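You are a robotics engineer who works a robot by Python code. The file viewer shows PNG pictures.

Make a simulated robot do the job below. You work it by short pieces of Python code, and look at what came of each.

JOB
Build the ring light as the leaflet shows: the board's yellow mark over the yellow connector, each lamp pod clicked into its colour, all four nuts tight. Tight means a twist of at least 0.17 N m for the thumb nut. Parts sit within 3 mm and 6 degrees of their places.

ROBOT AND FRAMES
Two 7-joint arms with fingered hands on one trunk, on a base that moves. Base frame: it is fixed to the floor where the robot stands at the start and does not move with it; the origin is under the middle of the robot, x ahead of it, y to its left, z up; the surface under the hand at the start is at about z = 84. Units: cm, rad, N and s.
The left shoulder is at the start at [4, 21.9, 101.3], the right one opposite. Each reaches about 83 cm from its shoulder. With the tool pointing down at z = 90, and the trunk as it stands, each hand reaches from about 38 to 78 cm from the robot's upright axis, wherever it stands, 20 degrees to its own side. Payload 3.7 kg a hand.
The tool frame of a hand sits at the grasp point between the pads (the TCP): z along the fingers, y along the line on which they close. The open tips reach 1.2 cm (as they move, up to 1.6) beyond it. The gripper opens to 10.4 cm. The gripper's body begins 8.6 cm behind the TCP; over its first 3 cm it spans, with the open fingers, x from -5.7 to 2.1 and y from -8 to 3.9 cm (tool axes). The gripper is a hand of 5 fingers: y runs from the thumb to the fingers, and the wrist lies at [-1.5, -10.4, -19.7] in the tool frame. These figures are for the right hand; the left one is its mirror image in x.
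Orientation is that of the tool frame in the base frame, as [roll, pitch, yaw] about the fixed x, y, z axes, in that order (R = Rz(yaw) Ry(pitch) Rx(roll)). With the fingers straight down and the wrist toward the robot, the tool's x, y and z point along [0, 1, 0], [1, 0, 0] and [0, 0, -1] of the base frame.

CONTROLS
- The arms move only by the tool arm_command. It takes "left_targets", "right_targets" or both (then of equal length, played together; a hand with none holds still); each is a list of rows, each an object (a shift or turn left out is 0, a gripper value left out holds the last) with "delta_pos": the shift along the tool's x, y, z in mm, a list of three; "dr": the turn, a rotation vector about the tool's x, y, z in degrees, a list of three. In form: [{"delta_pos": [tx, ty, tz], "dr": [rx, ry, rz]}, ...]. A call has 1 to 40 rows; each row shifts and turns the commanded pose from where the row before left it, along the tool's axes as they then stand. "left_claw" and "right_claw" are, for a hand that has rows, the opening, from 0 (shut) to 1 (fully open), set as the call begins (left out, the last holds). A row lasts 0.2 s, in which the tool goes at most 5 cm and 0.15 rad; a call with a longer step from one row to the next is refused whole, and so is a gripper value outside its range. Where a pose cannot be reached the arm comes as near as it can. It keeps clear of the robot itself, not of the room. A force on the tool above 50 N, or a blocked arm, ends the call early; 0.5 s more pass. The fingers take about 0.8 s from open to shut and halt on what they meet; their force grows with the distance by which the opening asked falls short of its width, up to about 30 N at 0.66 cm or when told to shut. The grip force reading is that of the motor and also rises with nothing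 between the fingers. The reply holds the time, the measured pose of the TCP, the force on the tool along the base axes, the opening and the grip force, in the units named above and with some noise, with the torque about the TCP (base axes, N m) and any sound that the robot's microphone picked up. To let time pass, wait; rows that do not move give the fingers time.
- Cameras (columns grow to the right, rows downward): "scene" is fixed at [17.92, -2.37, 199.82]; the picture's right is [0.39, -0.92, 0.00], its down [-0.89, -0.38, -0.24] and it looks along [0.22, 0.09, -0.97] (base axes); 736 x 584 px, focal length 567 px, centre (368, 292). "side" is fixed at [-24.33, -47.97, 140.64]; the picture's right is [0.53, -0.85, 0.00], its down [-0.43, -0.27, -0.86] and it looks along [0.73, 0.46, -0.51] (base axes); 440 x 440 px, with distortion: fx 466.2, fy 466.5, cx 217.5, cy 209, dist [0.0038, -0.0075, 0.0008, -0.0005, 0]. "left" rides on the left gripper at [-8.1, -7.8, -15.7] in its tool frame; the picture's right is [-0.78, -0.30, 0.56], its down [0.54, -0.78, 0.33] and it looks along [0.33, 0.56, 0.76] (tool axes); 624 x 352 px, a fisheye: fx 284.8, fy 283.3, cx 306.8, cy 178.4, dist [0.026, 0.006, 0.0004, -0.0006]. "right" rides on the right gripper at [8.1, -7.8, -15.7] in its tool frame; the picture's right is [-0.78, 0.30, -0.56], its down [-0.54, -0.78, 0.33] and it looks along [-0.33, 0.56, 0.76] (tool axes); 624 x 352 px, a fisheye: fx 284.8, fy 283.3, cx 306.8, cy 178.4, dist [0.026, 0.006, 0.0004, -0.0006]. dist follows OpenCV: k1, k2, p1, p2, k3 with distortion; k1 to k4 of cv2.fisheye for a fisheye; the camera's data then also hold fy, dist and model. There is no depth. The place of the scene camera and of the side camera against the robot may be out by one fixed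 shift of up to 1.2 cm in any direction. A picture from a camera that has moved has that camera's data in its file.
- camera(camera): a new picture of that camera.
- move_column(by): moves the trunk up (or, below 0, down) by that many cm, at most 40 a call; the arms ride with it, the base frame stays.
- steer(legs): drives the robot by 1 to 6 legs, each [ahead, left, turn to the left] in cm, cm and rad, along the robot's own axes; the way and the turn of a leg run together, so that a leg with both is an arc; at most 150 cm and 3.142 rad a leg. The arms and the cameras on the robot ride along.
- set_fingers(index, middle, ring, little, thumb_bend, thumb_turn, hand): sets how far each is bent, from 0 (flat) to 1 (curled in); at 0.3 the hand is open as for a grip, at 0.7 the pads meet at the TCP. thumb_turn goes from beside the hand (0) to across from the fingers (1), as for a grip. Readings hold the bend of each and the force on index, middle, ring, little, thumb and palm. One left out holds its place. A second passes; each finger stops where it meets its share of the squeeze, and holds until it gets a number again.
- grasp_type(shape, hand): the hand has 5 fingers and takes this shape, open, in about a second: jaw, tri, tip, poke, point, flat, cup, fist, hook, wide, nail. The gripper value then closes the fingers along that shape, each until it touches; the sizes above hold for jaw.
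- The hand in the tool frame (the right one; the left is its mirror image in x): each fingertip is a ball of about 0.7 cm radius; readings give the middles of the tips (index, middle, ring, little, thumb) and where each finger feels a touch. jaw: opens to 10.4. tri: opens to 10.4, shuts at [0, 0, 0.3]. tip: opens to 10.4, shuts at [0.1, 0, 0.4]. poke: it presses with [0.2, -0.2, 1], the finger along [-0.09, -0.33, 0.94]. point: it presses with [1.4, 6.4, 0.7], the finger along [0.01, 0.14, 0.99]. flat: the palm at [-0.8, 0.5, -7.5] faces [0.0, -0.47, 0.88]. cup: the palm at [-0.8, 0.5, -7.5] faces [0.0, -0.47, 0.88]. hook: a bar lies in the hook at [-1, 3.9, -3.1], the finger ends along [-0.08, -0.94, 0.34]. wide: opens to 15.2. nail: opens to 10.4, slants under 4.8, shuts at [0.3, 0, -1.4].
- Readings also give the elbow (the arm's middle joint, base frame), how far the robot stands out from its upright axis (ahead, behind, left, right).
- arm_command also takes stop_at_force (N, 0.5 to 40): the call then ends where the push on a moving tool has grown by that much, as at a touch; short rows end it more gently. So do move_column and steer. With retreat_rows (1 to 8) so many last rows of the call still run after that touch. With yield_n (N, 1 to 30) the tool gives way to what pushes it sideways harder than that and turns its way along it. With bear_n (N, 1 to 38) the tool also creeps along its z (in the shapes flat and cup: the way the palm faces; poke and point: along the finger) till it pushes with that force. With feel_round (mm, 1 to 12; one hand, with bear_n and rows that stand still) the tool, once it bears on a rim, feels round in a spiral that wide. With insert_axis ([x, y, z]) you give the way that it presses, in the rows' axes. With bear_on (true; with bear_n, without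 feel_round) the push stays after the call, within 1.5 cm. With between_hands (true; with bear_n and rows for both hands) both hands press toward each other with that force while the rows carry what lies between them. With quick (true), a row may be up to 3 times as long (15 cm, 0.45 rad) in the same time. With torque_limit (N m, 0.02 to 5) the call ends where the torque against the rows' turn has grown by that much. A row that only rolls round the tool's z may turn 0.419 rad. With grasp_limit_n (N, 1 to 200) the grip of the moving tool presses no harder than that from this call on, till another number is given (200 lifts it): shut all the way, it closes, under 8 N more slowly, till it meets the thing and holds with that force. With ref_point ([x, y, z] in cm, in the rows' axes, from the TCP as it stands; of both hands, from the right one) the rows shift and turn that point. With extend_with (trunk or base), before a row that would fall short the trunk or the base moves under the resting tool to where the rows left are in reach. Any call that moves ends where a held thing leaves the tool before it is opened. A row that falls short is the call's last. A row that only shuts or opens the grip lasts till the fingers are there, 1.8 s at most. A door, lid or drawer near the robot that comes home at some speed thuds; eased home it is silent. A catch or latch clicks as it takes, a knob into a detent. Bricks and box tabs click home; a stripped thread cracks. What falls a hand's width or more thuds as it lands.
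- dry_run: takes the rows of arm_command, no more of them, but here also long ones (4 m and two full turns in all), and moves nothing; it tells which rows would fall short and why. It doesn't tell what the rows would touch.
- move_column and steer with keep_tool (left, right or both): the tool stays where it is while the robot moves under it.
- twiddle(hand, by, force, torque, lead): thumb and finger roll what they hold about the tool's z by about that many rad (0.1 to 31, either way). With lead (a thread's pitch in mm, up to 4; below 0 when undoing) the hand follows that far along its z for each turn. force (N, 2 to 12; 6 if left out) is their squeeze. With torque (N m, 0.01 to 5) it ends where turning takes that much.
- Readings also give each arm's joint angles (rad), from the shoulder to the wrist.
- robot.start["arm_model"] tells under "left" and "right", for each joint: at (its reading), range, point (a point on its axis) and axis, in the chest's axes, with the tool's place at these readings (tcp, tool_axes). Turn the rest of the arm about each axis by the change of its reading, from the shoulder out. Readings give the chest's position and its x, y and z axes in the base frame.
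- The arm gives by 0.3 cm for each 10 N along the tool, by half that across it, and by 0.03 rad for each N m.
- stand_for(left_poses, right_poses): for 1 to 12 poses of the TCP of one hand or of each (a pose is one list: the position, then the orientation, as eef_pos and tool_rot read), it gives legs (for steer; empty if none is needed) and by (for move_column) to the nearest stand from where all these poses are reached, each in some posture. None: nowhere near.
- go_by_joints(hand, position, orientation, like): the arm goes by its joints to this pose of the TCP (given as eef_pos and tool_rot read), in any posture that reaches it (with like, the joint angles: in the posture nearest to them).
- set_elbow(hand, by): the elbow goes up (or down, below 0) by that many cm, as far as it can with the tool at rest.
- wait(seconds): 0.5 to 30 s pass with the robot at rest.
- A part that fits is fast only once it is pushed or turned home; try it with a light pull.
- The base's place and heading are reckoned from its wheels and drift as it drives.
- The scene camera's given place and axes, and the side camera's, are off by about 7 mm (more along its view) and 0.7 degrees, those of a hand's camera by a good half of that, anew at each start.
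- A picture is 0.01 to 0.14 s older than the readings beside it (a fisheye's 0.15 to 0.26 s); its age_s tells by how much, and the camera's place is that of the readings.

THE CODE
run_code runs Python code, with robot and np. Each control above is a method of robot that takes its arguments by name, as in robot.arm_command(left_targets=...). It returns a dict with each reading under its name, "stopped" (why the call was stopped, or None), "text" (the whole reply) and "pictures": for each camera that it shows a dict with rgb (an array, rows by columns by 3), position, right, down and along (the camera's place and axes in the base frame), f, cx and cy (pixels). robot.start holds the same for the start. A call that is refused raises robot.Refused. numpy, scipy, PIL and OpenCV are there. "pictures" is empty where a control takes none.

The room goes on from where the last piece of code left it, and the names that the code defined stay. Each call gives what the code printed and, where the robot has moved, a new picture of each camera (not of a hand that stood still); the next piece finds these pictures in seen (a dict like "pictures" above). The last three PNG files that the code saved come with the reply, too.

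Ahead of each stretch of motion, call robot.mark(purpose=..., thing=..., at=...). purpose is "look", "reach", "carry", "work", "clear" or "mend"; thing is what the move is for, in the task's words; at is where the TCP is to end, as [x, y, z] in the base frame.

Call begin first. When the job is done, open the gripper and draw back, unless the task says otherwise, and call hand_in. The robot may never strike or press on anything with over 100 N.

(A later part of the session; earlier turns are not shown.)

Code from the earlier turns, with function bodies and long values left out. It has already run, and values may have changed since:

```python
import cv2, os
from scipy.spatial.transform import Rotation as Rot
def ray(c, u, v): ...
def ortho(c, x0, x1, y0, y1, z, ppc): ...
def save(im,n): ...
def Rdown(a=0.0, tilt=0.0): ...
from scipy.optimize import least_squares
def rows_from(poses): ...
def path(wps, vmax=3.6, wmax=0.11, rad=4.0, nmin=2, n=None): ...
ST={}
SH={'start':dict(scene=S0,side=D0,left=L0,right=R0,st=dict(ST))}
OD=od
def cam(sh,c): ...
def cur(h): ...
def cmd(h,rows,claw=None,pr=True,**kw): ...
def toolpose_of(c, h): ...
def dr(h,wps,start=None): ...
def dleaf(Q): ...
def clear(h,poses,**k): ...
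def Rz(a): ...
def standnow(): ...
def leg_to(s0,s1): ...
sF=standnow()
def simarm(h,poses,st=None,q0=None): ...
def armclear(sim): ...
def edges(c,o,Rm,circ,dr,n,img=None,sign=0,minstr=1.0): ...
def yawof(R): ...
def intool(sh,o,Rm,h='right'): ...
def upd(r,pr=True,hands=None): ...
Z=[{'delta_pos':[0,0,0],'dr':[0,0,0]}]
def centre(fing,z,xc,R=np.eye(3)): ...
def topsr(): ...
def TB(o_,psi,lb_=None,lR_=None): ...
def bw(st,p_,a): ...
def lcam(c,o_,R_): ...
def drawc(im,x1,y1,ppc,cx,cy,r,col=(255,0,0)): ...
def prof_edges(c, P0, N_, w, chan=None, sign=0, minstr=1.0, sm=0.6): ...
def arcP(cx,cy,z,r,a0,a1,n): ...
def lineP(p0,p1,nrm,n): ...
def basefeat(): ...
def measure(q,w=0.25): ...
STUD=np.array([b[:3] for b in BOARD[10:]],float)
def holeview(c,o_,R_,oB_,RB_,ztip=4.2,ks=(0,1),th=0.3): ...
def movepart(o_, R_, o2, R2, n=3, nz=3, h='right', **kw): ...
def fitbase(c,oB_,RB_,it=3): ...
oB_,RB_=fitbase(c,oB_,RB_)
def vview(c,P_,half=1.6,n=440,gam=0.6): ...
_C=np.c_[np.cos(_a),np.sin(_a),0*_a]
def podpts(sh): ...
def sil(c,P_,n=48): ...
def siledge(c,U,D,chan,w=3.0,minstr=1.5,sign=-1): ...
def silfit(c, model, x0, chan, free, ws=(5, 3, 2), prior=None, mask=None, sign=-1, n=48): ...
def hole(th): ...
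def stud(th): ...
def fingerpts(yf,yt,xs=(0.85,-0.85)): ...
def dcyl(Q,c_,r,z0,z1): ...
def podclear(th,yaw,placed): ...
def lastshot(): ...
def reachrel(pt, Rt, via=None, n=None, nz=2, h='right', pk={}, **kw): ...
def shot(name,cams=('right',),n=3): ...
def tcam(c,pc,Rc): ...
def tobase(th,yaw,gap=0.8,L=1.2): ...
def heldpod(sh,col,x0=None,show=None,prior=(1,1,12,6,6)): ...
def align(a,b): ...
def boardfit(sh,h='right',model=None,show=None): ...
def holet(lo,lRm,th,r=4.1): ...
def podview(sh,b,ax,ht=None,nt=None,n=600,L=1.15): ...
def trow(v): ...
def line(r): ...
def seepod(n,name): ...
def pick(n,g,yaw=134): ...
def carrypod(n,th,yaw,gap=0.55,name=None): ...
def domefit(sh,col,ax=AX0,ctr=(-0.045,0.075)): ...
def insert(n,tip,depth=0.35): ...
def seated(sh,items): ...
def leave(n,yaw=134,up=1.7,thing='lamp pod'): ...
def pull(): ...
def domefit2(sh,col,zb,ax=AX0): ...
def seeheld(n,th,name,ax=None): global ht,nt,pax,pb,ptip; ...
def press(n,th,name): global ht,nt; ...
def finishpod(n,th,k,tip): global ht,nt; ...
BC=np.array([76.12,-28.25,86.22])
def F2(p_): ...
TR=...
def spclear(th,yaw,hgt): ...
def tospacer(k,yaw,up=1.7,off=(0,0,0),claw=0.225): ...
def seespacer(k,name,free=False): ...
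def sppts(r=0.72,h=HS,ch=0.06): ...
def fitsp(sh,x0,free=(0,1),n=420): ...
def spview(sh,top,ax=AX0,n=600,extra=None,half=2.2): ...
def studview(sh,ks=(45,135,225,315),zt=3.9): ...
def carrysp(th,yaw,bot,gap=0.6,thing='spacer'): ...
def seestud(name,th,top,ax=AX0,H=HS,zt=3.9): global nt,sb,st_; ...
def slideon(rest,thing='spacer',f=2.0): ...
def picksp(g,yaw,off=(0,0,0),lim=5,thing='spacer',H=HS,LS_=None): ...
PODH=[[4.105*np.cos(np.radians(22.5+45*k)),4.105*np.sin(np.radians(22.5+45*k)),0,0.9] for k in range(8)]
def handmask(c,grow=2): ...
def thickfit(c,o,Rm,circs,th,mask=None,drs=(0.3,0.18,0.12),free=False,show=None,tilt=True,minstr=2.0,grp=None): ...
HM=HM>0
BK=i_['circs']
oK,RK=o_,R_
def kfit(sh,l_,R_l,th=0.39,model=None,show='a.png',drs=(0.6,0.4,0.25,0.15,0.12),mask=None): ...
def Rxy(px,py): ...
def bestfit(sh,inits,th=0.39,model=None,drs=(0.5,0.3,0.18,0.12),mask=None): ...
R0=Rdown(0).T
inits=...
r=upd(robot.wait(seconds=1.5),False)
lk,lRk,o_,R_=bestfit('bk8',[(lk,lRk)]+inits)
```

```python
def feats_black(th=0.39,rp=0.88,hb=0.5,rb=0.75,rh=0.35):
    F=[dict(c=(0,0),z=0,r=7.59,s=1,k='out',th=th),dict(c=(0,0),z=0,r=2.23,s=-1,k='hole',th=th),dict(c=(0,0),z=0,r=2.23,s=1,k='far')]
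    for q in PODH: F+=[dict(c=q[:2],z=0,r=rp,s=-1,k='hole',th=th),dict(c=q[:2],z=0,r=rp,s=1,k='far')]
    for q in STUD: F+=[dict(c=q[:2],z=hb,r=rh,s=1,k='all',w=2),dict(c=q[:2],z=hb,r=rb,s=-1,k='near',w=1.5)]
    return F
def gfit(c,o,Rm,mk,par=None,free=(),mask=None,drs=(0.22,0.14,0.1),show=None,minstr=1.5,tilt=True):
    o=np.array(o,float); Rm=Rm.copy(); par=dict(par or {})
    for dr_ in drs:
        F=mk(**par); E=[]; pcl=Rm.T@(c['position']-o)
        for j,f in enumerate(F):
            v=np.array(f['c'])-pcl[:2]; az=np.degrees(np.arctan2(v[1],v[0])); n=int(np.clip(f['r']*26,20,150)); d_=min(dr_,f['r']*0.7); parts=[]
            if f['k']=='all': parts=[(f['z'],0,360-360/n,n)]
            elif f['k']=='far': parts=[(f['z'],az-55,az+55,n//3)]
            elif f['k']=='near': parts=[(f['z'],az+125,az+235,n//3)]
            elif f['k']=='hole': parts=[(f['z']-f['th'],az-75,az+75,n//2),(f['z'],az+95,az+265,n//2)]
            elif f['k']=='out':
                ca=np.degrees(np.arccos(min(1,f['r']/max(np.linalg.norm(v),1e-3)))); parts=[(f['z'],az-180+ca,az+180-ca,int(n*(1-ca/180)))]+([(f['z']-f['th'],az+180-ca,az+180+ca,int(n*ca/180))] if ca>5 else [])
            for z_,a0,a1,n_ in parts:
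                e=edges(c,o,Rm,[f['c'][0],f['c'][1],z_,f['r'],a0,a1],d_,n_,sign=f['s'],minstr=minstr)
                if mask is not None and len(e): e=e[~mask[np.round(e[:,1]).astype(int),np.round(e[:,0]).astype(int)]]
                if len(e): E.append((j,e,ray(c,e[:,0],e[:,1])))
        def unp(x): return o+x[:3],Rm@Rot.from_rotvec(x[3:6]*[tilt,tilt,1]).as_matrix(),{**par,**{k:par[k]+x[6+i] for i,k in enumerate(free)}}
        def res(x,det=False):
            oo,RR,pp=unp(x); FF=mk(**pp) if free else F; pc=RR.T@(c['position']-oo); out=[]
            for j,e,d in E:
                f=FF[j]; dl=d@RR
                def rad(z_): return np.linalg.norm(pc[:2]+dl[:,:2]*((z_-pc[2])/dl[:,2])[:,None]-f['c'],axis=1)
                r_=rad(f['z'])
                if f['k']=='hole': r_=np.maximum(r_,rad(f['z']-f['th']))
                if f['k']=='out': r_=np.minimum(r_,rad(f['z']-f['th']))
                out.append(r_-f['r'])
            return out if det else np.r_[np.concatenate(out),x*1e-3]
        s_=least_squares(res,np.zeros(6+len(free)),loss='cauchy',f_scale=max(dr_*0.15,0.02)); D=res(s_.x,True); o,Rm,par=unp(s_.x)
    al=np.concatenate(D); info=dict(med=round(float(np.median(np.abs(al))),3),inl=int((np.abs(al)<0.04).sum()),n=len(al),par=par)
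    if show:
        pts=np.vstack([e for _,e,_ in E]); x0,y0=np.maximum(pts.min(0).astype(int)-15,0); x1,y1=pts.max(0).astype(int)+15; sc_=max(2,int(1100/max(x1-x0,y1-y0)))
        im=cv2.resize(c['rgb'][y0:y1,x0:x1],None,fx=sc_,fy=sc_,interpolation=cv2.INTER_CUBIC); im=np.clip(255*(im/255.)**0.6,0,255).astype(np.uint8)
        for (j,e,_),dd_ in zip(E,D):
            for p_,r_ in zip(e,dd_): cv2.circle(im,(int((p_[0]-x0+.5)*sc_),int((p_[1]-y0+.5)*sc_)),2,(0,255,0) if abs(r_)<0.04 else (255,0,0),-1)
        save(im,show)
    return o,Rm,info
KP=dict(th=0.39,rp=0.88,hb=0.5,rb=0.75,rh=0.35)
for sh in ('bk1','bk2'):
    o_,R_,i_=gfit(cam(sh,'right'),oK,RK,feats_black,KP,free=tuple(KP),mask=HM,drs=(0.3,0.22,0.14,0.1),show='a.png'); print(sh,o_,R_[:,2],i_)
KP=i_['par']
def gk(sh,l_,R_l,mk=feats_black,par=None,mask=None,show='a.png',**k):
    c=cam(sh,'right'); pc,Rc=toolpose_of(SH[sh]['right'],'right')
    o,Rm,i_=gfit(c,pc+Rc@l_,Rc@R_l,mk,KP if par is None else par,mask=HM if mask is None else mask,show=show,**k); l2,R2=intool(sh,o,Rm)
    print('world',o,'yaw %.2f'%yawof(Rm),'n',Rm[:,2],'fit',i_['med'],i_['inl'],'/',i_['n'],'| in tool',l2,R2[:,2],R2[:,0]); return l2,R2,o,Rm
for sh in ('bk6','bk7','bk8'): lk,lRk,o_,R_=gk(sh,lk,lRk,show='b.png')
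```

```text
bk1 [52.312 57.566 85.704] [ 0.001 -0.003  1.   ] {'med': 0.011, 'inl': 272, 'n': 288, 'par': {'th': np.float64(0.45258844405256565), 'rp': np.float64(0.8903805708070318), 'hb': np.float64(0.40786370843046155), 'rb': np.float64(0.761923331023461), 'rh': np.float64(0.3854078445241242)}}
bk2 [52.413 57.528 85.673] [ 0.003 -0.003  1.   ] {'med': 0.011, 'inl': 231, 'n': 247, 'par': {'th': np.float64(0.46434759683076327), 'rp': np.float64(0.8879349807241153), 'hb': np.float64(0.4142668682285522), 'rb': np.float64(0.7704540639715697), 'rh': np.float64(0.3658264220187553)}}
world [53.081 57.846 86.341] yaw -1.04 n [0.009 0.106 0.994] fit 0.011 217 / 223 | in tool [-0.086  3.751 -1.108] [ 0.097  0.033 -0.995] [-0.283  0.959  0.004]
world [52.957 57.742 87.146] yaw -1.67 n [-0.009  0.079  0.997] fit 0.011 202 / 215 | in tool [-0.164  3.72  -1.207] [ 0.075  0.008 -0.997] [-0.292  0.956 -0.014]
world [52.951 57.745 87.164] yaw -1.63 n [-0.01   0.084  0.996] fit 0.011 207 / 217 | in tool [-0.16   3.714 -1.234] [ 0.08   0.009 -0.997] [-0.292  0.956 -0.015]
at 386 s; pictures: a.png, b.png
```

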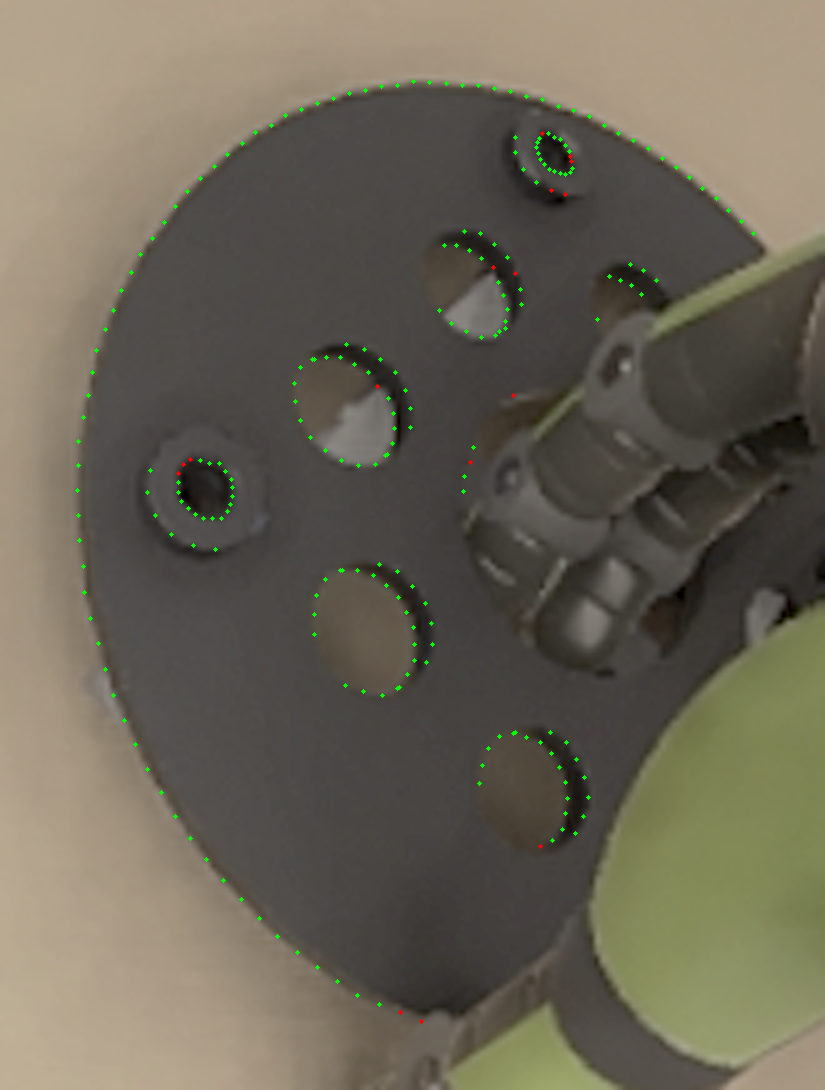

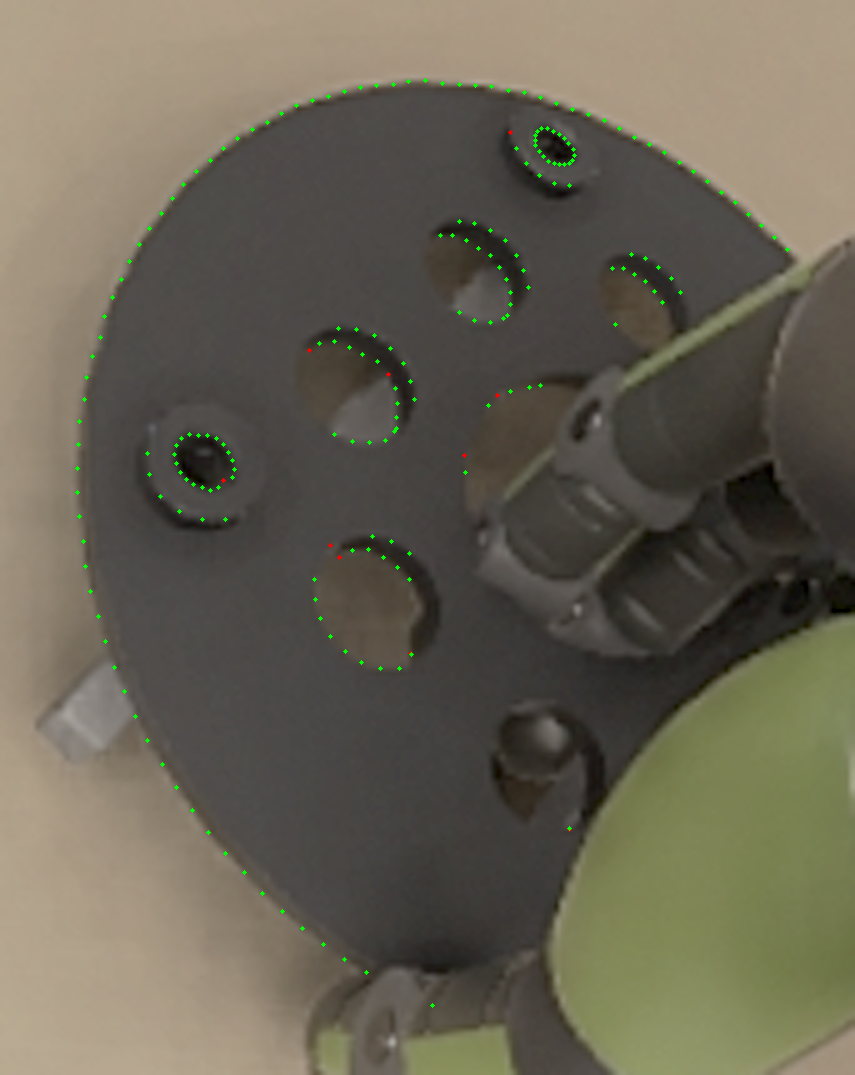

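```python
lb,lR=lk.copy(),lRk.copy()
T=np.array(ST['right_fingertips'])[[0,1,4]]; L=(T-lb)@lR; print(L,np.linalg.norm(L[:,:2],axis=1),np.degrees(np.arctan2(L[:,1],L[:,0]))%360)
print('to pods',[round(float(min(np.linalg.norm(l[:2]-np.array(q[:2])) for q in PODH)),2) for l in L[:2]])
def rimclear(ps): return round(float(min(dleaf((_C[::6]*7.6@lR.T+lb)@R_.T+p_).min() for p_,R_ in ps)),1)
def drivecheck(p_,R_,q,s0,s1):
    lg=leg_to(s0,s1); pts=simarm('right',[(p_,R_)],st=s0,q0=q)[0][3]; out=[]
    for u in np.linspace(0,1,9):
        th=lg[2]*u; d=Rz(s0[2]+np.degrees(th)/2)[:2,:2]@np.array(lg[:2])*u*np.sinc(th/2/np.pi); Rr=Rz(np.degrees(th)); c0=np.r_[s0[:2],0]; c1=c0+np.r_[d,0]
        f=lambda P_: (P_-c0)@Rr.T+c1
        pp=(f(p_),Rr@R_); out.append((armclear([(0,0,0,f(np.array(pts)))])[0],clear('right',[pp],gap=5)[0],rimclear([pp])))
    return np.array(out).min(0)
p,R=cur('right'); s0=standnow()
w=[(p+[0,0,4],R),TB([47,52,99],25),TB(*bw(s0,[34,-24,102.5],14))]
ps=path([(p,R)]+w,wmax=0.1,vmax=3.0,rad=4); sim=simarm('right',ps); print(len(ps),clear('right',ps,gap=5),rimclear(ps),armclear(sim),min(s[2] for s in sim),dr('right',w))
print(drivecheck(*ps[-1],sim[-1][0],s0,sF))
```

```text
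[[-2.408  0.214 -1.587]
 [-2.519 -1.677 -1.715]
 [-7.681 -2.206 -1.621]] [2.417 3.026 7.991] [174.927 213.657 196.026]
to pods [1.94, 1.28]
18 (18.6, 15, 1) 16.3 (6.3, 16, array([ 51.,  -1., 111.])) 0.06561841210326591 every row is in reach
[6.3 6.  3.5]
at 386 s; pictures: scene, side
```

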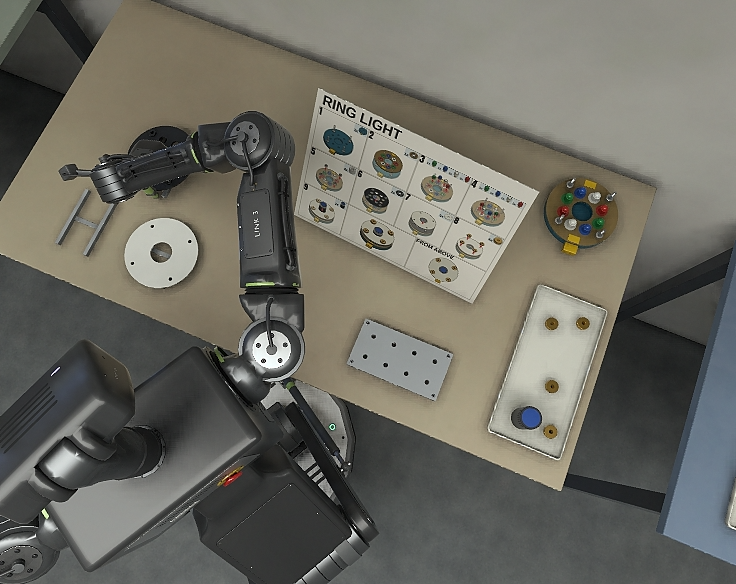

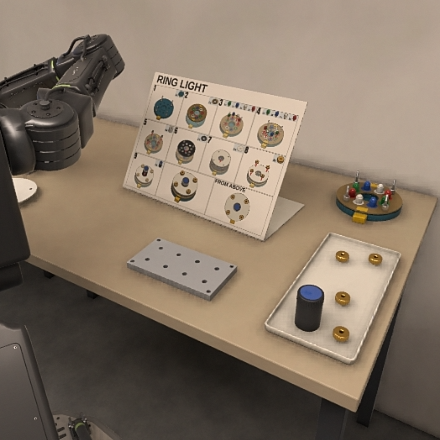

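```python
w=[(p+[0,0,4],R),TB([47,52,100],25),TB(*bw(s0,[33,-24,104.5],14))]
ps=path([(p,R)]+w,wmax=0.1,vmax=3.0,rad=4); sim=simarm('right',ps); t=dr('right',w); dc=drivecheck(*ps[-1],sim[-1][0],s0,sF)
print(len(ps),clear('right',ps,gap=5),rimclear(ps),armclear(sim),min(s[2] for s in sim),t,dc)
assert t.startswith('every') and dc.min()>4.5
robot.mark(purpose='carry',thing='black disc',at=[float(v) for v in w[-1][0]])
r=cmd('right',rows_from(ps)+Z,pr=False); line(r); print(r['right_bend'],r.get('right_touch'),r['right_elbow'])
shot('bk9',n=2); lk,lRk,o_,R_=gk('bk9',lk,lRk,drs=(0.35,0.22,0.14,0.1))
```

```text
18 (19.2, 14, 1) 16.9 (6.4, 17, array([ 51.,  -1., 111.])) 0.0689568084724197 every row is in reach [6.4 7.7 5.2]
t 390.5 [39.09, 34.69, 103.01] gap 4.06 ff [6.0, 3.0, 0.0, 0.0, 7.3, 0.1] F [0.5, -0.5, -1.0] stop None []
[0.66, 0.69, 0.95, 0.96, 0.48, 1.0] [[1.02, 1.8, -1.06], [-1.75, 2.07, -1.02], None, None, [-0.06, -3.8, -0.79]] [50.65, -1.84, 111.27]
world [ 39.331  38.479 104.402] yaw 74.43 n [ 0.055 -0.019  0.998] fit 0.014 218 / 237 | in tool [-0.219  3.755 -1.403] [ 0.021 -0.009 -1.   ] [-0.295  0.956 -0.015]
at 390 s; pictures: scene, right, side, a.png
```

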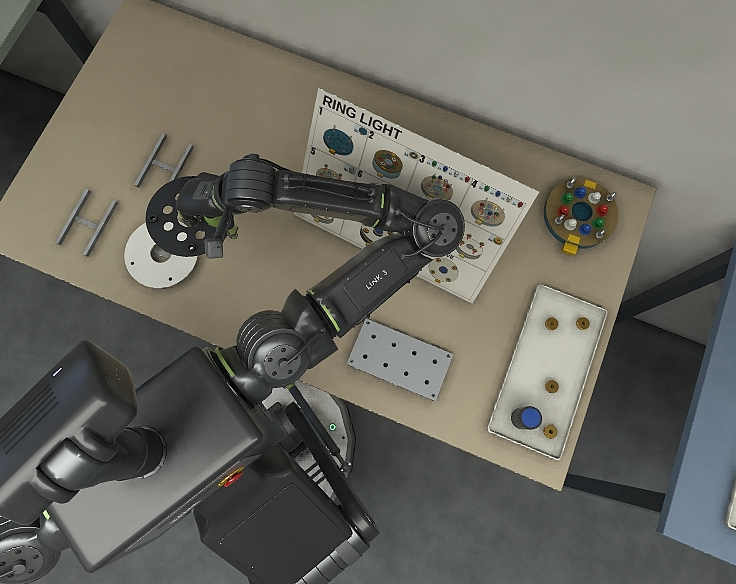

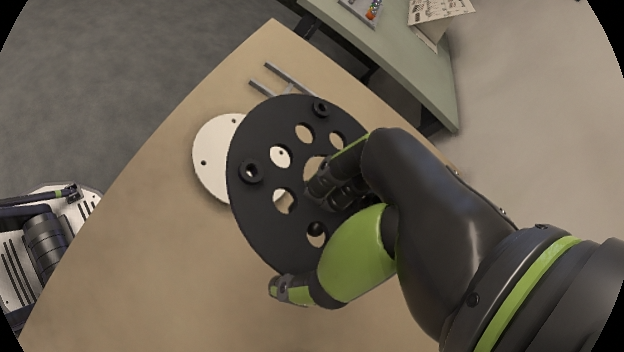

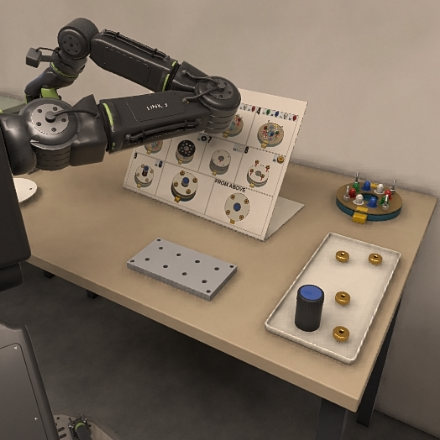

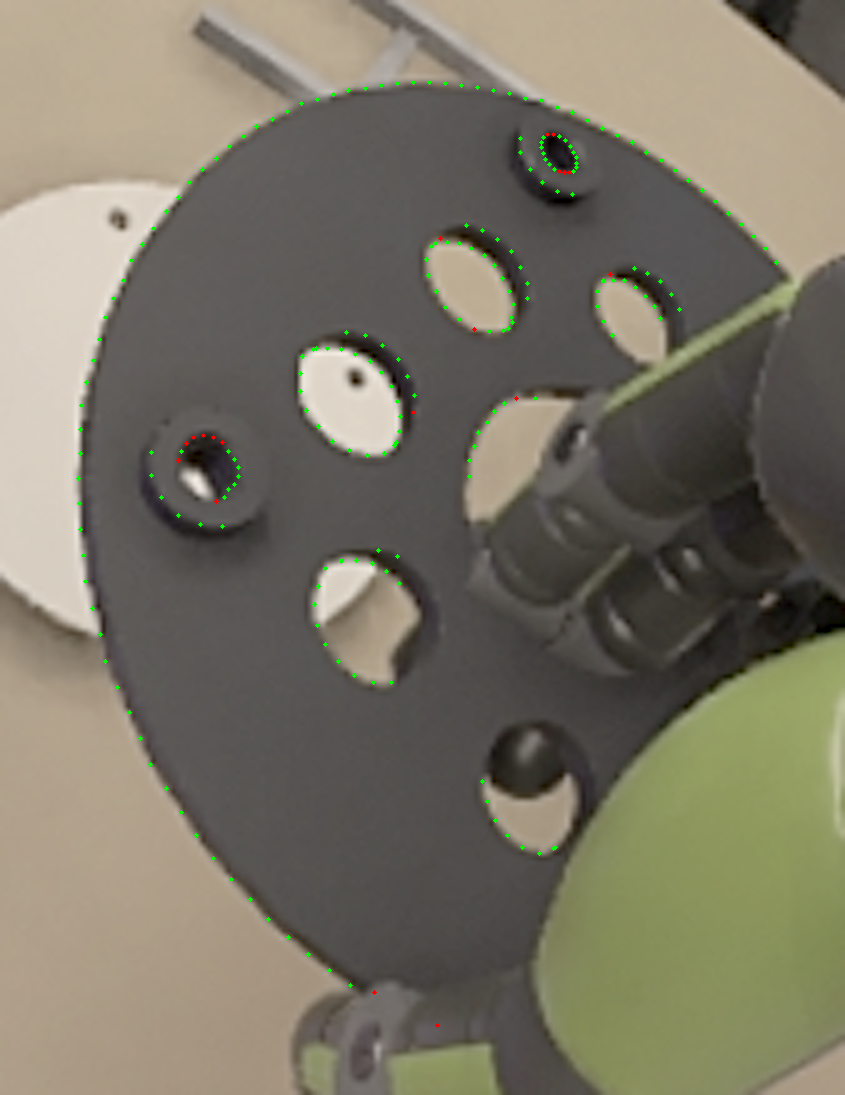

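```python
lb,lR=lk.copy(),lRk.copy()
robot.mark(purpose='carry',thing='black disc',at=[72.5,-29.3,91.0])
lg=leg_to(standnow(),sF); r=upd(robot.steer(legs=[lg]),False); print(r['stopped'],standnow(),ST['robot x, y, heading']); line(r); print(r.get('right_touch'))
CURST='F3'; OD['F3']=np.zeros(3)
shot('bk10',cams=('right','scene'),n=3); lk,lRk,o_,R_=gk('bk10',lk,lRk,drs=(0.3,0.2,0.14,0.1))
c=cam('bk10','right'); im=ortho(c,25,60,-45,-5,84.9,24); 
for k,v in TR.items(): drawc(im,60,-5,24,v[0],v[1],0.1,(255,0,0))
save(im,'b.png'); print(TR)
```

```text
None (7.15, -2.79, np.float64(14.610423775835992), 10.14) [6.9, -3.0, 0.255]
t 393.4 [42.81, -19.94, 103.12] gap 4.02 ff [6.0, 2.9, 0.0, 0.0, 7.2, 0.2] F [0.3, -1.1, -1.4] stop None []
[[1.02, 1.84, -1.02], [-1.67, 2.02, -0.98], None, None, [-0.14, -3.71, -0.76]]
world [ 45.713 -17.333 104.563] yaw 28.82 n [ 0.025 -0.058  0.998] fit 0.012 220 / 236 | in tool [-0.228  3.764 -1.405] [ 0.021 -0.01  -1.   ] [-0.293  0.956 -0.016]
{'sp1': array([ 50.62, -26.16,  85.5 ]), 'sp2': array([ 47.246, -35.854,  85.5  ]), 'sp3': array([ 43.46 , -37.267,  85.5  ]), 'sp4': array([ 39.729, -28.251,  85.5  ]), 'nA': array([ 50.972, -29.86 ,  85.71 ]), 'nB': array([ 53.477, -35.661,  85.71 ]), 'nC': array([ 38.995, -33.908,  85.71 ]), 'nD': array([ 30.703, -36.462,  85.71 ]), 'lens': array([ 30.999, -30.683,  91.05 ])}
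at 393 s; pictures: scene, right, left, side, a.png, b.png
```

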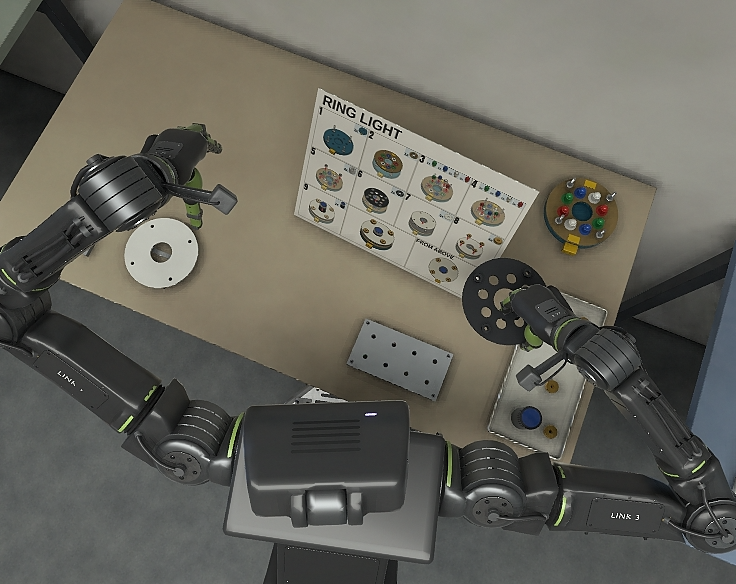

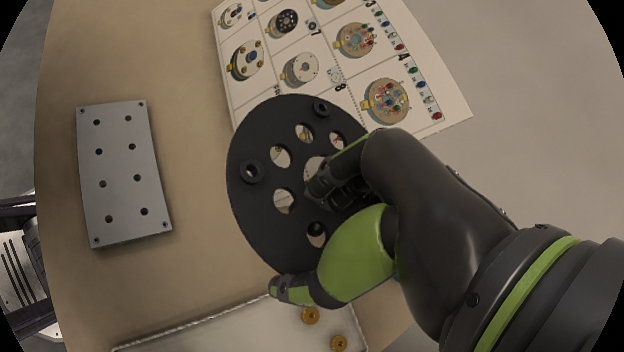

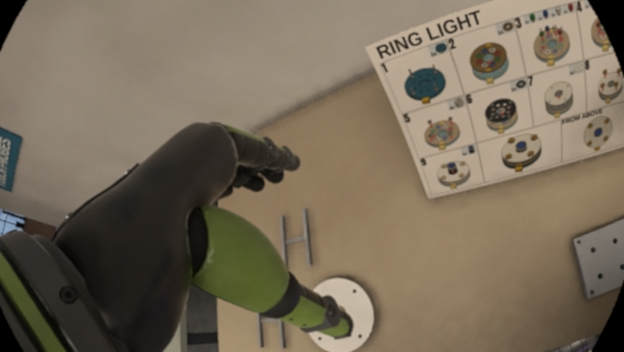

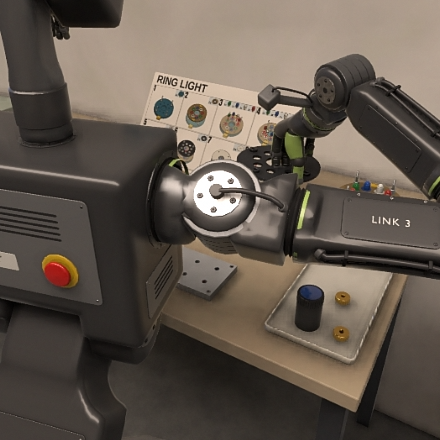

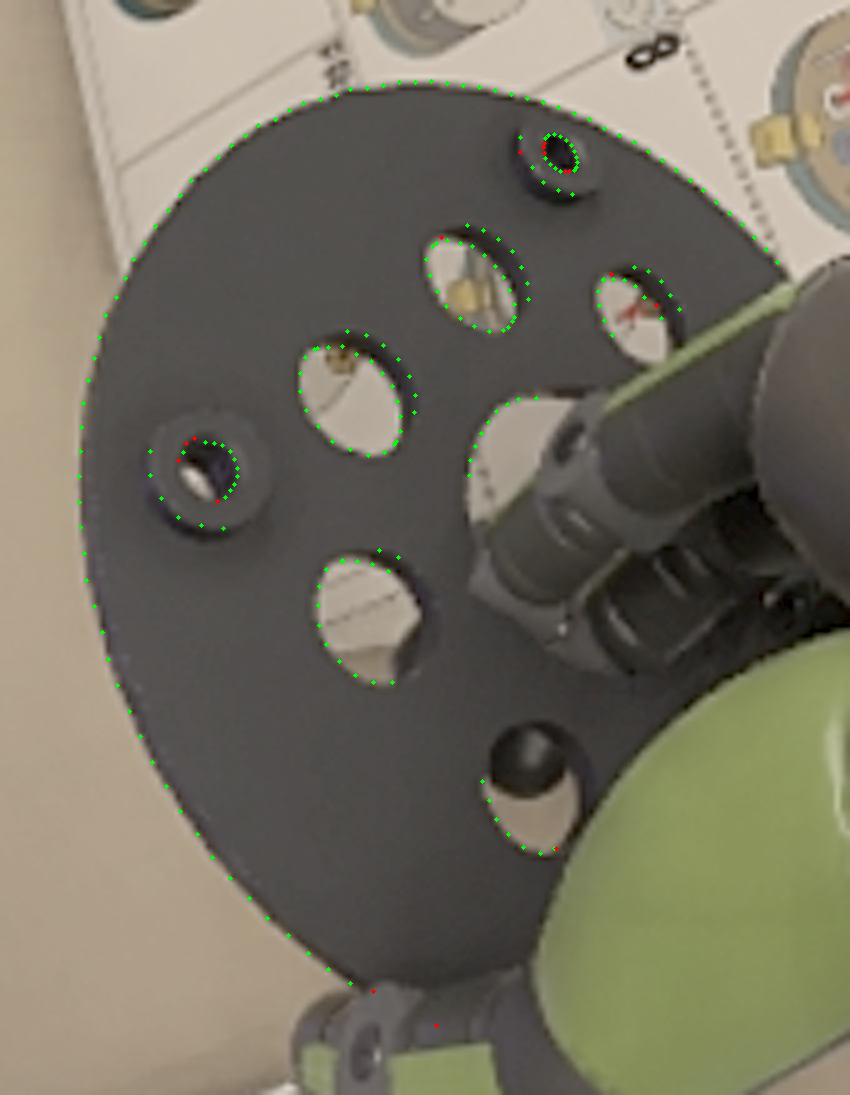

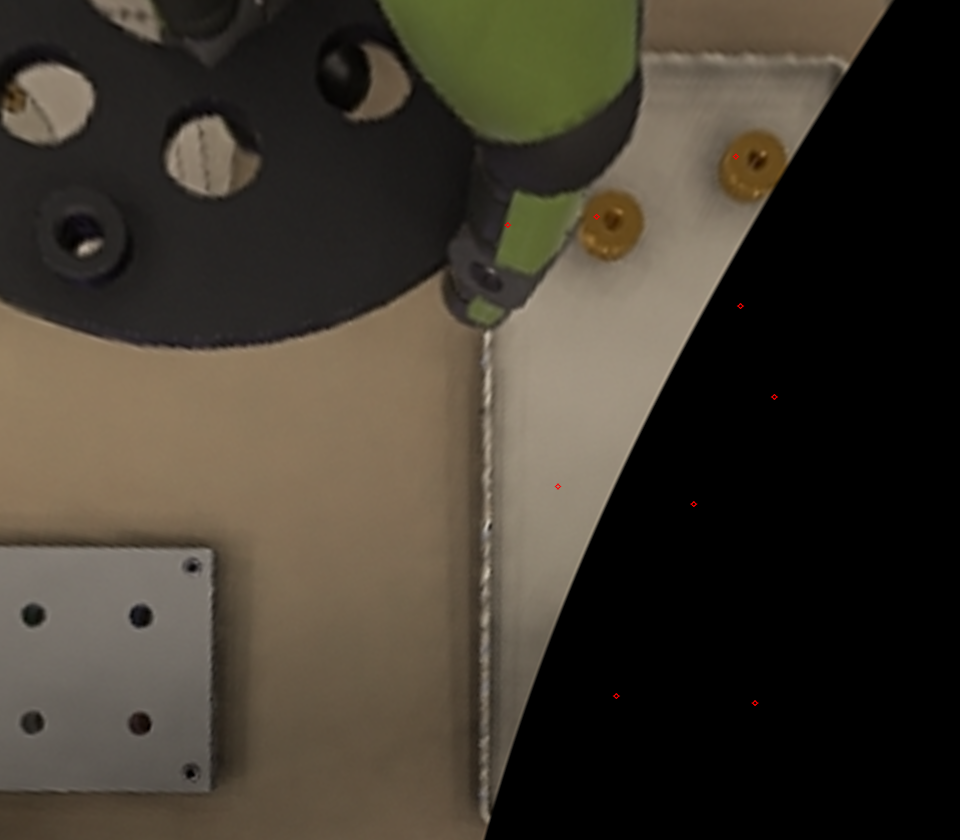

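```python
lb,lR=lk.copy(),lRk.copy(); p,R=cur('right')
ctr=BC+[-0.3,-0.25,0]
w=[TB([55,-28,101],22),TB([68,-29.3,97.5],10),TB([ctr[0],ctr[1],95],2),TB([ctr[0],ctr[1],91.6],2)]
ps=path([(p,R)]+w,wmax=0.1,vmax=3.0,rad=3.5); sim=simarm('right',ps); t=dr('right',w)
print(len(ps),clear('right',ps,gap=5),rimclear(ps),armclear(sim),min(s[2] for s in sim),t)
assert t.startswith('every') and rimclear(ps)>3 and clear('right',ps,gap=5)[0]>2.5
robot.mark(purpose='carry',thing='black disc',at=[float(v) for v in w[-1][0]])
r=cmd('right',rows_from(ps)+Z*2,pr=False); line(r); print(r.get('right_touch'))
shot('bk11',n=4); lk,lRk,o_,R_=gk('bk11',lk,lRk)
print(oB_ if 'oB_' in globals() else None)
```

```text
17 (7.4, 15, 10) 5.4 (14.1, 15, array([ 37., -47., 115.])) 0.07222733736922038 every row is in reach
t 397.7 [72.15, -29.46, 90.24] gap 3.99 ff [5.8, 2.8, 0.0, 0.1, 7.0, 0.0] F [0.18, 0.07, -0.65] stop None []
[[0.93, 1.87, -1.02], [-1.69, 2.07, -1.01], None, None, [-0.07, -3.73, -0.84]]
world [ 75.761 -28.327  91.474] yaw 2.21 n [-0.002 -0.005  1.   ] fit 0.012 168 / 187 | in tool [-0.215  3.805 -1.374] [ 0.019 -0.014 -1.   ] [-0.292  0.956 -0.018]
[ 76.09  -28.246  85.55 ]
at 398 s; pictures: scene, right, side, a.png
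```

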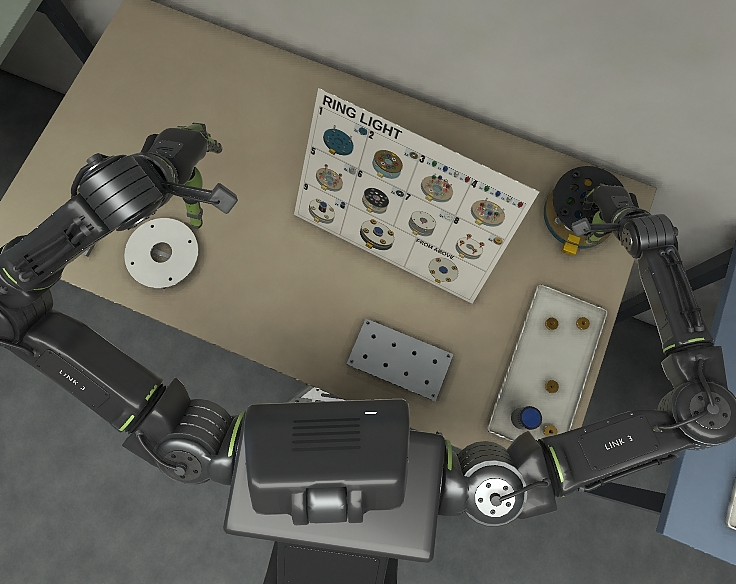

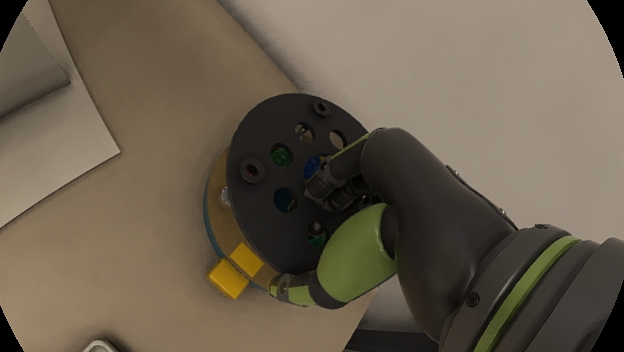

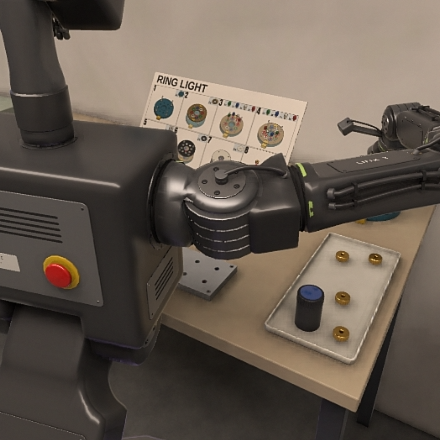

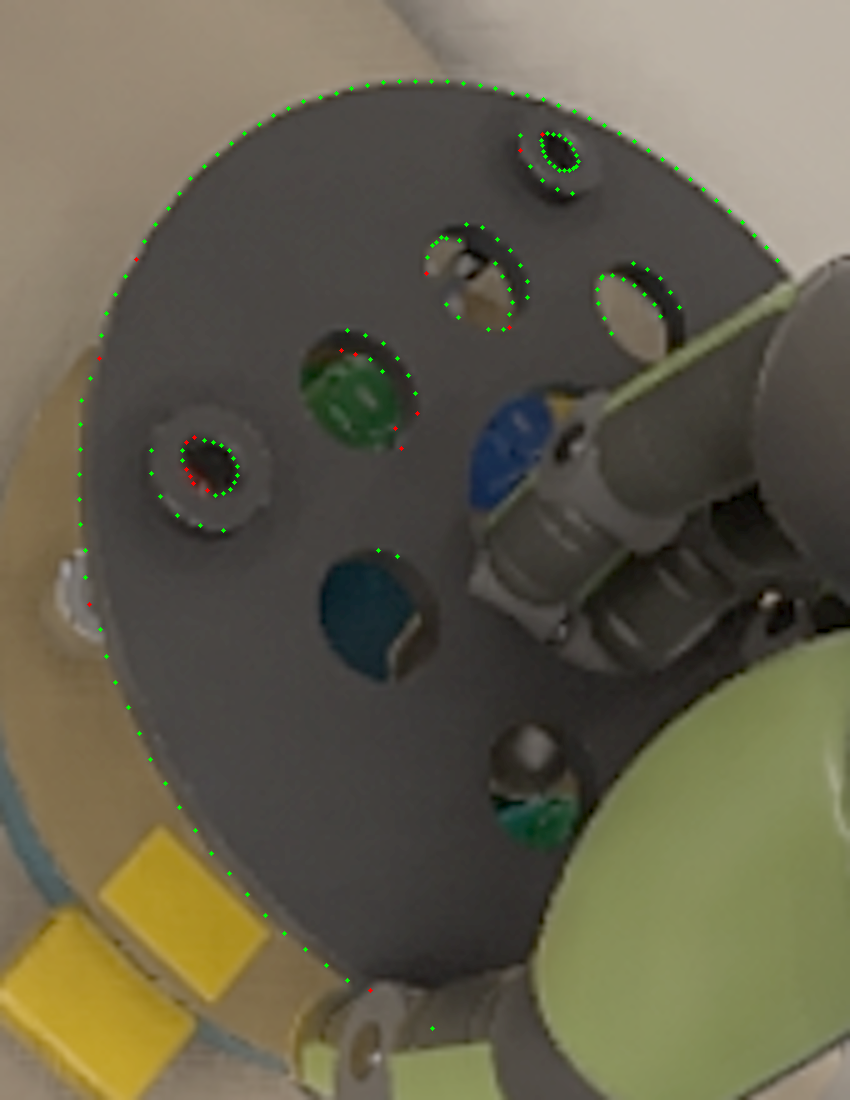

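```python
def bframe(sh):
    lo,lRm=boardfit(sh); pc,Rc=toolpose_of(SH[sh]['right'],'right'); return pc+Rc@lo,Rc@lRm
ims=[]
for sh in ('s4c','s4h'):
    ob,Rb=bframe(sh); ims.append(ortho(lcam(cam(sh,'right'),ob,Rb),-11,3,-5,9,0,35))
ims.append(ortho(lcam(cam('bk11','right'),BC+[-0.3,-0.25,0],Rz(2)),-11,3,-5,9,0,35))
for im in ims:
    for x in _C*7.59: drawc(im,3,9,35,x[0],x[1],0.01,(255,0,0))
save(np.hstack(ims),'a.png')
```

```text
board [ 76.06  -28.224  86.419] yaw 2.04 [0.007 0.001 1.   ] 0.016 239 / 294
board [ 76.247 -28.062  86.323] yaw 2.14 [0.002 0.001 1.   ] 0.02 193 / 262
at 398 s; pictures: a.png
```

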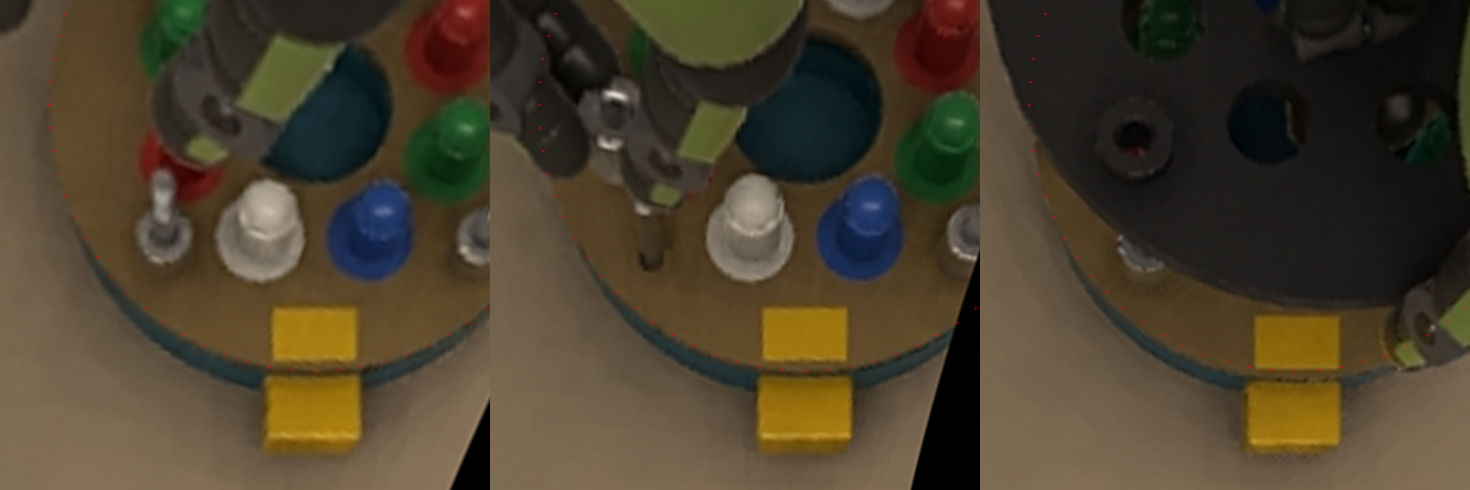

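```python
YC=[.5,.5,-1]
def markfeat():
    return [('mF',)+lineP([-5.8,-0.9,0],[-5.8,0.9,0],[1,0,0],10)+(YC,),('mN',)+lineP([-7.3,-0.9,0],[-7.3,0.9,0],[-1,0,0],10)+(YC,),
      ('mL',)+lineP([-6.05,1.2,0],[-7.05,1.2,0],[0,1,0],8)+(YC,),('mR',)+lineP([-6.05,-1.2,0],[-7.05,-1.2,0],[0,-1,0],8)+(YC,),
      ('rim1',)+arcP(0,0,-0.3,7.59,100,116,8)+([1,0,-1],),('rim2',)+arcP(0,0,-0.3,7.59,130,165,14)+([1,0,-1],),('rim3',)+arcP(0,0,-0.3,7.59,193,200,4)+([1,0,-1],),
      ('cR',)+lineP([-7.9,-1.4,-0.6],[-9.1,-1.4,-0.6],[0,-1,0],8)+(YC,),('cN',)+lineP([-9.4,-1,-0.6],[-9.4,1,-0.6],[-1,0,0],8)+([.5,.5,0],)]
def measfeat(sh,ob,Rb,w=0.25):
    q=lcam(cam(sh,'right'),ob,Rb); return {n:prof_edges(q,P_,N_,w,chan=ch) for n,P_,N_,ch in markfeat()}
refs=[]
for sh in ('s4c','s4h','sp2d','sp3f','pod8d','bb5'):
    ob,Rb=bframe(sh); m=measfeat(sh,ob,Rb); refs.append(m); print(sh,{k:(round(float(np.nanmedian(v)),3),round(float(np.nanstd(v)),2)) if np.isfinite(v).any() else None for k,v in m.items()})
```

```text
board [ 76.06  -28.224  86.419] yaw 2.04 [0.007 0.001 1.   ] 0.016 239 / 294
s4c {'mF': (-0.007, 0.01), 'mN': (0.016, 0.01), 'mL': (-0.002, 0.01), 'mR': (-0.01, 0.01), 'rim1': (-0.033, 0.03), 'rim2': (-0.028, 0.01), 'rim3': (-0.028, 0.01), 'cR': (-0.001, 0.01), 'cN': (-0.043, 0.01)}
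board [ 76.247 -28.062  86.323] yaw 2.14 [0.002 0.001 1.   ] 0.02 193 / 262
s4h {'mF': (0.001, 0.0), 'mN': (-0.006, 0.01), 'mL': (0.002, 0.0), 'mR': (-0.003, 0.0), 'rim1': (-0.014, 0.1), 'rim2': (-0.024, 0.01), 'rim3': (-0.022, 0.0), 'cR': (0.018, 0.0), 'cN': (-0.052, 0.01)}
board [ 76.117 -28.212  86.306] yaw 2.09 [ 0.006 -0.004  1.   ] 0.012 301 / 336
sp2d {'mF': (-0.009, 0.0), 'mN': (0.007, 0.0), 'mL': (-0.001, 0.01), 'mR': (-0.0, 0.0), 'rim1': (0.084, 0.02), 'rim2': (0.019, 0.02), 'rim3': (0.003, 0.01), 'cR': (0.072, 0.0), 'cN': (-0.079, 0.01)}
board [ 76.094 -28.178  86.284] yaw 1.93 [ 0.007 -0.006  1.   ] 0.01 229 / 259
sp3f {'mF': (-0.008, 0.04), 'mN': (0.004, 0.06), 'mL': (0.007, 0.0), 'mR': None, 'rim1': (0.026, 0.01), 'rim2': (-0.013, 0.01), 'rim3': None, 'cR': None, 'cN': (-0.078, 0.04)}
board [ 75.96 -28.26  86.39] yaw 1.59 [0.008 0.005 1.   ] 0.028 186 / 293
pod8d {'mF': (0.034, 0.01), 'mN': (-0.049, 0.01), 'mL': (-0.02, 0.0), 'mR': (-0.011, 0.0), 'rim1': (-0.049, 0.02), 'rim2': (-0.061, 0.01), 'rim3': (-0.07, 0.01), 'cR': (0.002, 0.01), 'cN': (-0.102, 0.01)}
board [ 75.946 -28.305  86.224] yaw 1.38 [0.003 0.003 1.   ] 0.013 245 / 298
bb5 {'mF': (-0.011, 0.0), 'mN': (0.01, 0.0), 'mL': (-0.002, 0.01), 'mR': (0.003, 0.01), 'rim1': (-0.026, 0.01), 'rim2': (-0.01, 0.01), 'rim3': (-0.014, 0.01), 'cR': (-0.119, 0.0), 'cN': (-0.067, 0.01)}
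at 398 s; pictures: none, as the robot has not moved
```

```python
MREF=dict(mF=-0.007,mN=0.006,mL=0,mR=-0.003,rim1=-0.025,rim2=-0.02,rim3=-0.02)
def markfit(sh,ob,Rb,zprior=0.1,use=None):
    c=cam(sh,'right'); z0=ob[2]; ob=ob.copy()
    for it,w in enumerate((0.45,0.25,0.15,0.15)):
        q=lcam(c,ob,Rb); A=[];b=[]
        for n,P_,N_,ch in markfeat():
            if n not in MREF or (use and n not in use): continue
            d=prof_edges(q,P_,N_,w,chan=ch)-MREF[n]; ok=np.isfinite(d)
            if ok.sum()<3: continue
            ok&=np.abs(d-np.nanmedian(d))<(0.1 if it==0 else 0.04)
            for p_,n_,d_ in zip(P_[ok],N_[ok],d[ok]):
                v=p_-q['position']; A.append([n_[0],n_[1],p_[0]*n_[1]-p_[1]*n_[0],-(v[:2]@n_[:2])/v[2]]); b.append(d_)
        A=np.array(A);b=np.array(b); wz=0.03/zprior
        x=np.linalg.lstsq(np.vstack([A,[0,0,0,wz]]),np.r_[b,wz*(z0-ob[2])],rcond=None)[0]
        ob=ob+Rb@[x[0],x[1],x[3]]; Rb=Rb@Rz(np.degrees(x[2]))
    print('board',ob,'yaw %.2f'%yawof(Rb),'res %.3f'%np.std(A@x-b),len(b)); return ob,Rb
for zp in (0.001,0.1,1): ob,Rb=markfit('bk11',BC+[-0.5,-0.3,0],Rz(2),zp)
for zp in (0.001,1): print('test bb5',markfit('bb5',BC,Rz(2),zp,use=('mF','mN','mL','mR','rim1','rim2'))[0])
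ob,Rb=markfit('bk11',BC+[-0.5,-0.3,0],Rz(2),0.1)
def over(sh,ob,Rb,o_,R_,th=0.45,zb=0.41,ks=(0,1,2),half=2.6,n=480):
    q=cam(sh,'right'); ims=[]
    for k in ks:
        g=Rb@(STUD[k]+[0,0,2.6])+ob; im,to,a=vview(lcam(q,ob,Rb),STUD[k]+[0,0,2.8],half=half,n=n,gam=0.55)
        def dots(P_,col):
            for u in to(P_): cv2.circle(im,(int(u[0]),int(u[1])),1,col,-1)
        dots(_C[::3]*0.76+STUD[k]+[0,0,1.2],(255,0,0)); dots(_C[::5]*0.3+STUD[k]+[0,0,1.2],(255,0,0)); dots(_C[::5]*0.3+STUD[k]+[0,0,3.9],(255,255,0)); dots(_C[::5]*0.3+STUD[k]+[0,0,2.5],(255,128,0))
        for z_,col in ((zb,(0,255,0)),(-th,(0,128,255))): dots(((_C[::5]*0.36+STUD[k]+[0,0,z_])@R_.T+o_-ob)@Rb,col)
        ims.append(im)
    return np.hstack(ims)
save(over('bk11',ob,Rb,o_,R_),'a.png'); print('disc-board',(o_-ob)@Rb,yawof(Rb.T@R_),(Rb.T@R_)[:,2])
```

```text
board [ 75.594 -28.583  86.22 ] yaw 1.88 res 0.012 62
board [ 75.566 -28.587  86.309] yaw 1.69 res 0.011 62
board [ 75.552 -28.586  86.353] yaw 1.61 res 0.012 62
board [ 75.944 -28.304  86.22 ] yaw 1.51 res 0.007 58
test bb5 [ 75.944 -28.304  86.22 ]
board [ 75.943 -28.304  86.225] yaw 1.50 res 0.007 58
test bb5 [ 75.943 -28.304  86.225]
board [ 75.566 -28.587  86.309] yaw 1.69 res 0.011 62
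disc-board [0.203 0.254 5.166] 0.5206014654887904 [-0.002 -0.005  1.   ]
at 398 s; pictures: a.png
```

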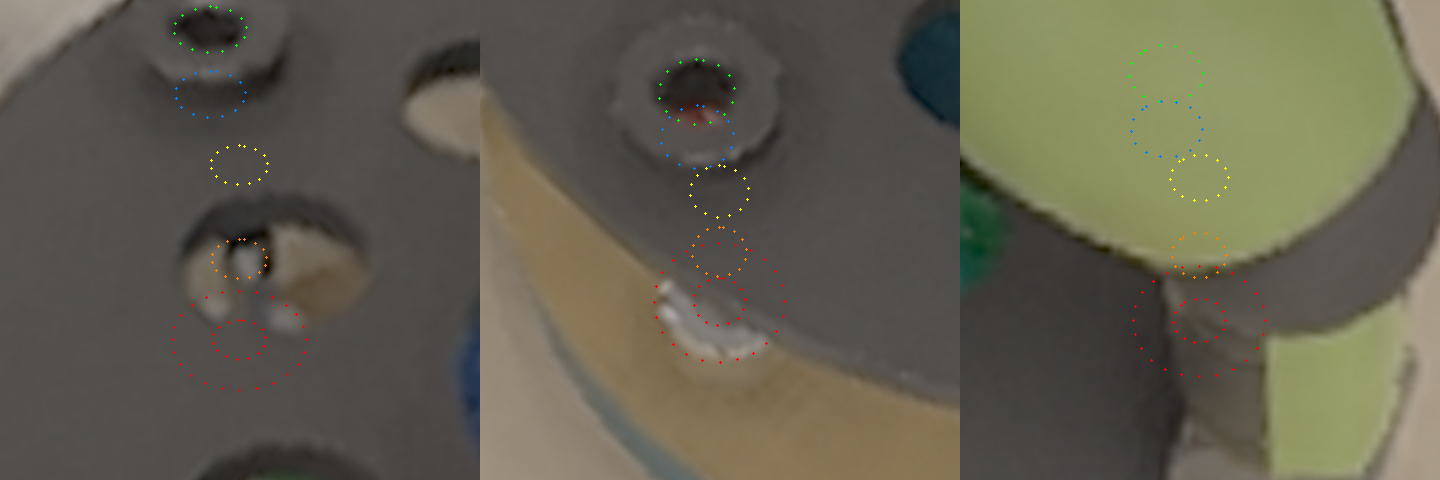

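```python
o2=ob+[0,-0.04,4.35+0.25]; R2=Rz(1.38)
robot.mark(purpose='carry',thing='black disc',at=[72.0,-29.8,89.7])
r=movepart(o_,R_,o2,R2,n=3,nz=3,pr=False,stop_at_force=2); line(r)
shot('bk12',n=4); lk,lRk,o_,R_=gk('bk12',lk,lRk,show=None); ob,Rb=markfit('bk12',ob,Rb,0.1)
save(over('bk12',ob,Rb,o_,R_,ks=(0,1)),'a.png'); print('disc-board',(o_-ob)@Rb,yawof(Rb.T@R_),(Rb.T@R_)[:,2])
```

```text
t 399.1 [71.9, -29.66, 89.71] gap 3.99 ff [5.9, 3.0, 0.1, 0.0, 7.1, 0.0] F [-0.38, 0.04, -0.7] stop None []
world [ 75.622 -28.605  91.054] yaw 1.45 n [-0.  0.  1.] fit 0.011 178 / 192 | in tool [-0.217  3.787 -1.397] [ 0.018 -0.012 -1.   ] [-0.291  0.957 -0.017]
board [ 75.683 -28.62   86.118] yaw 1.83 res 0.030 58
disc-board [-0.061  0.018  4.935] -0.38126632194749777 [-0.  0.  1.]
at 399 s; pictures: scene, right, side, a.png
```

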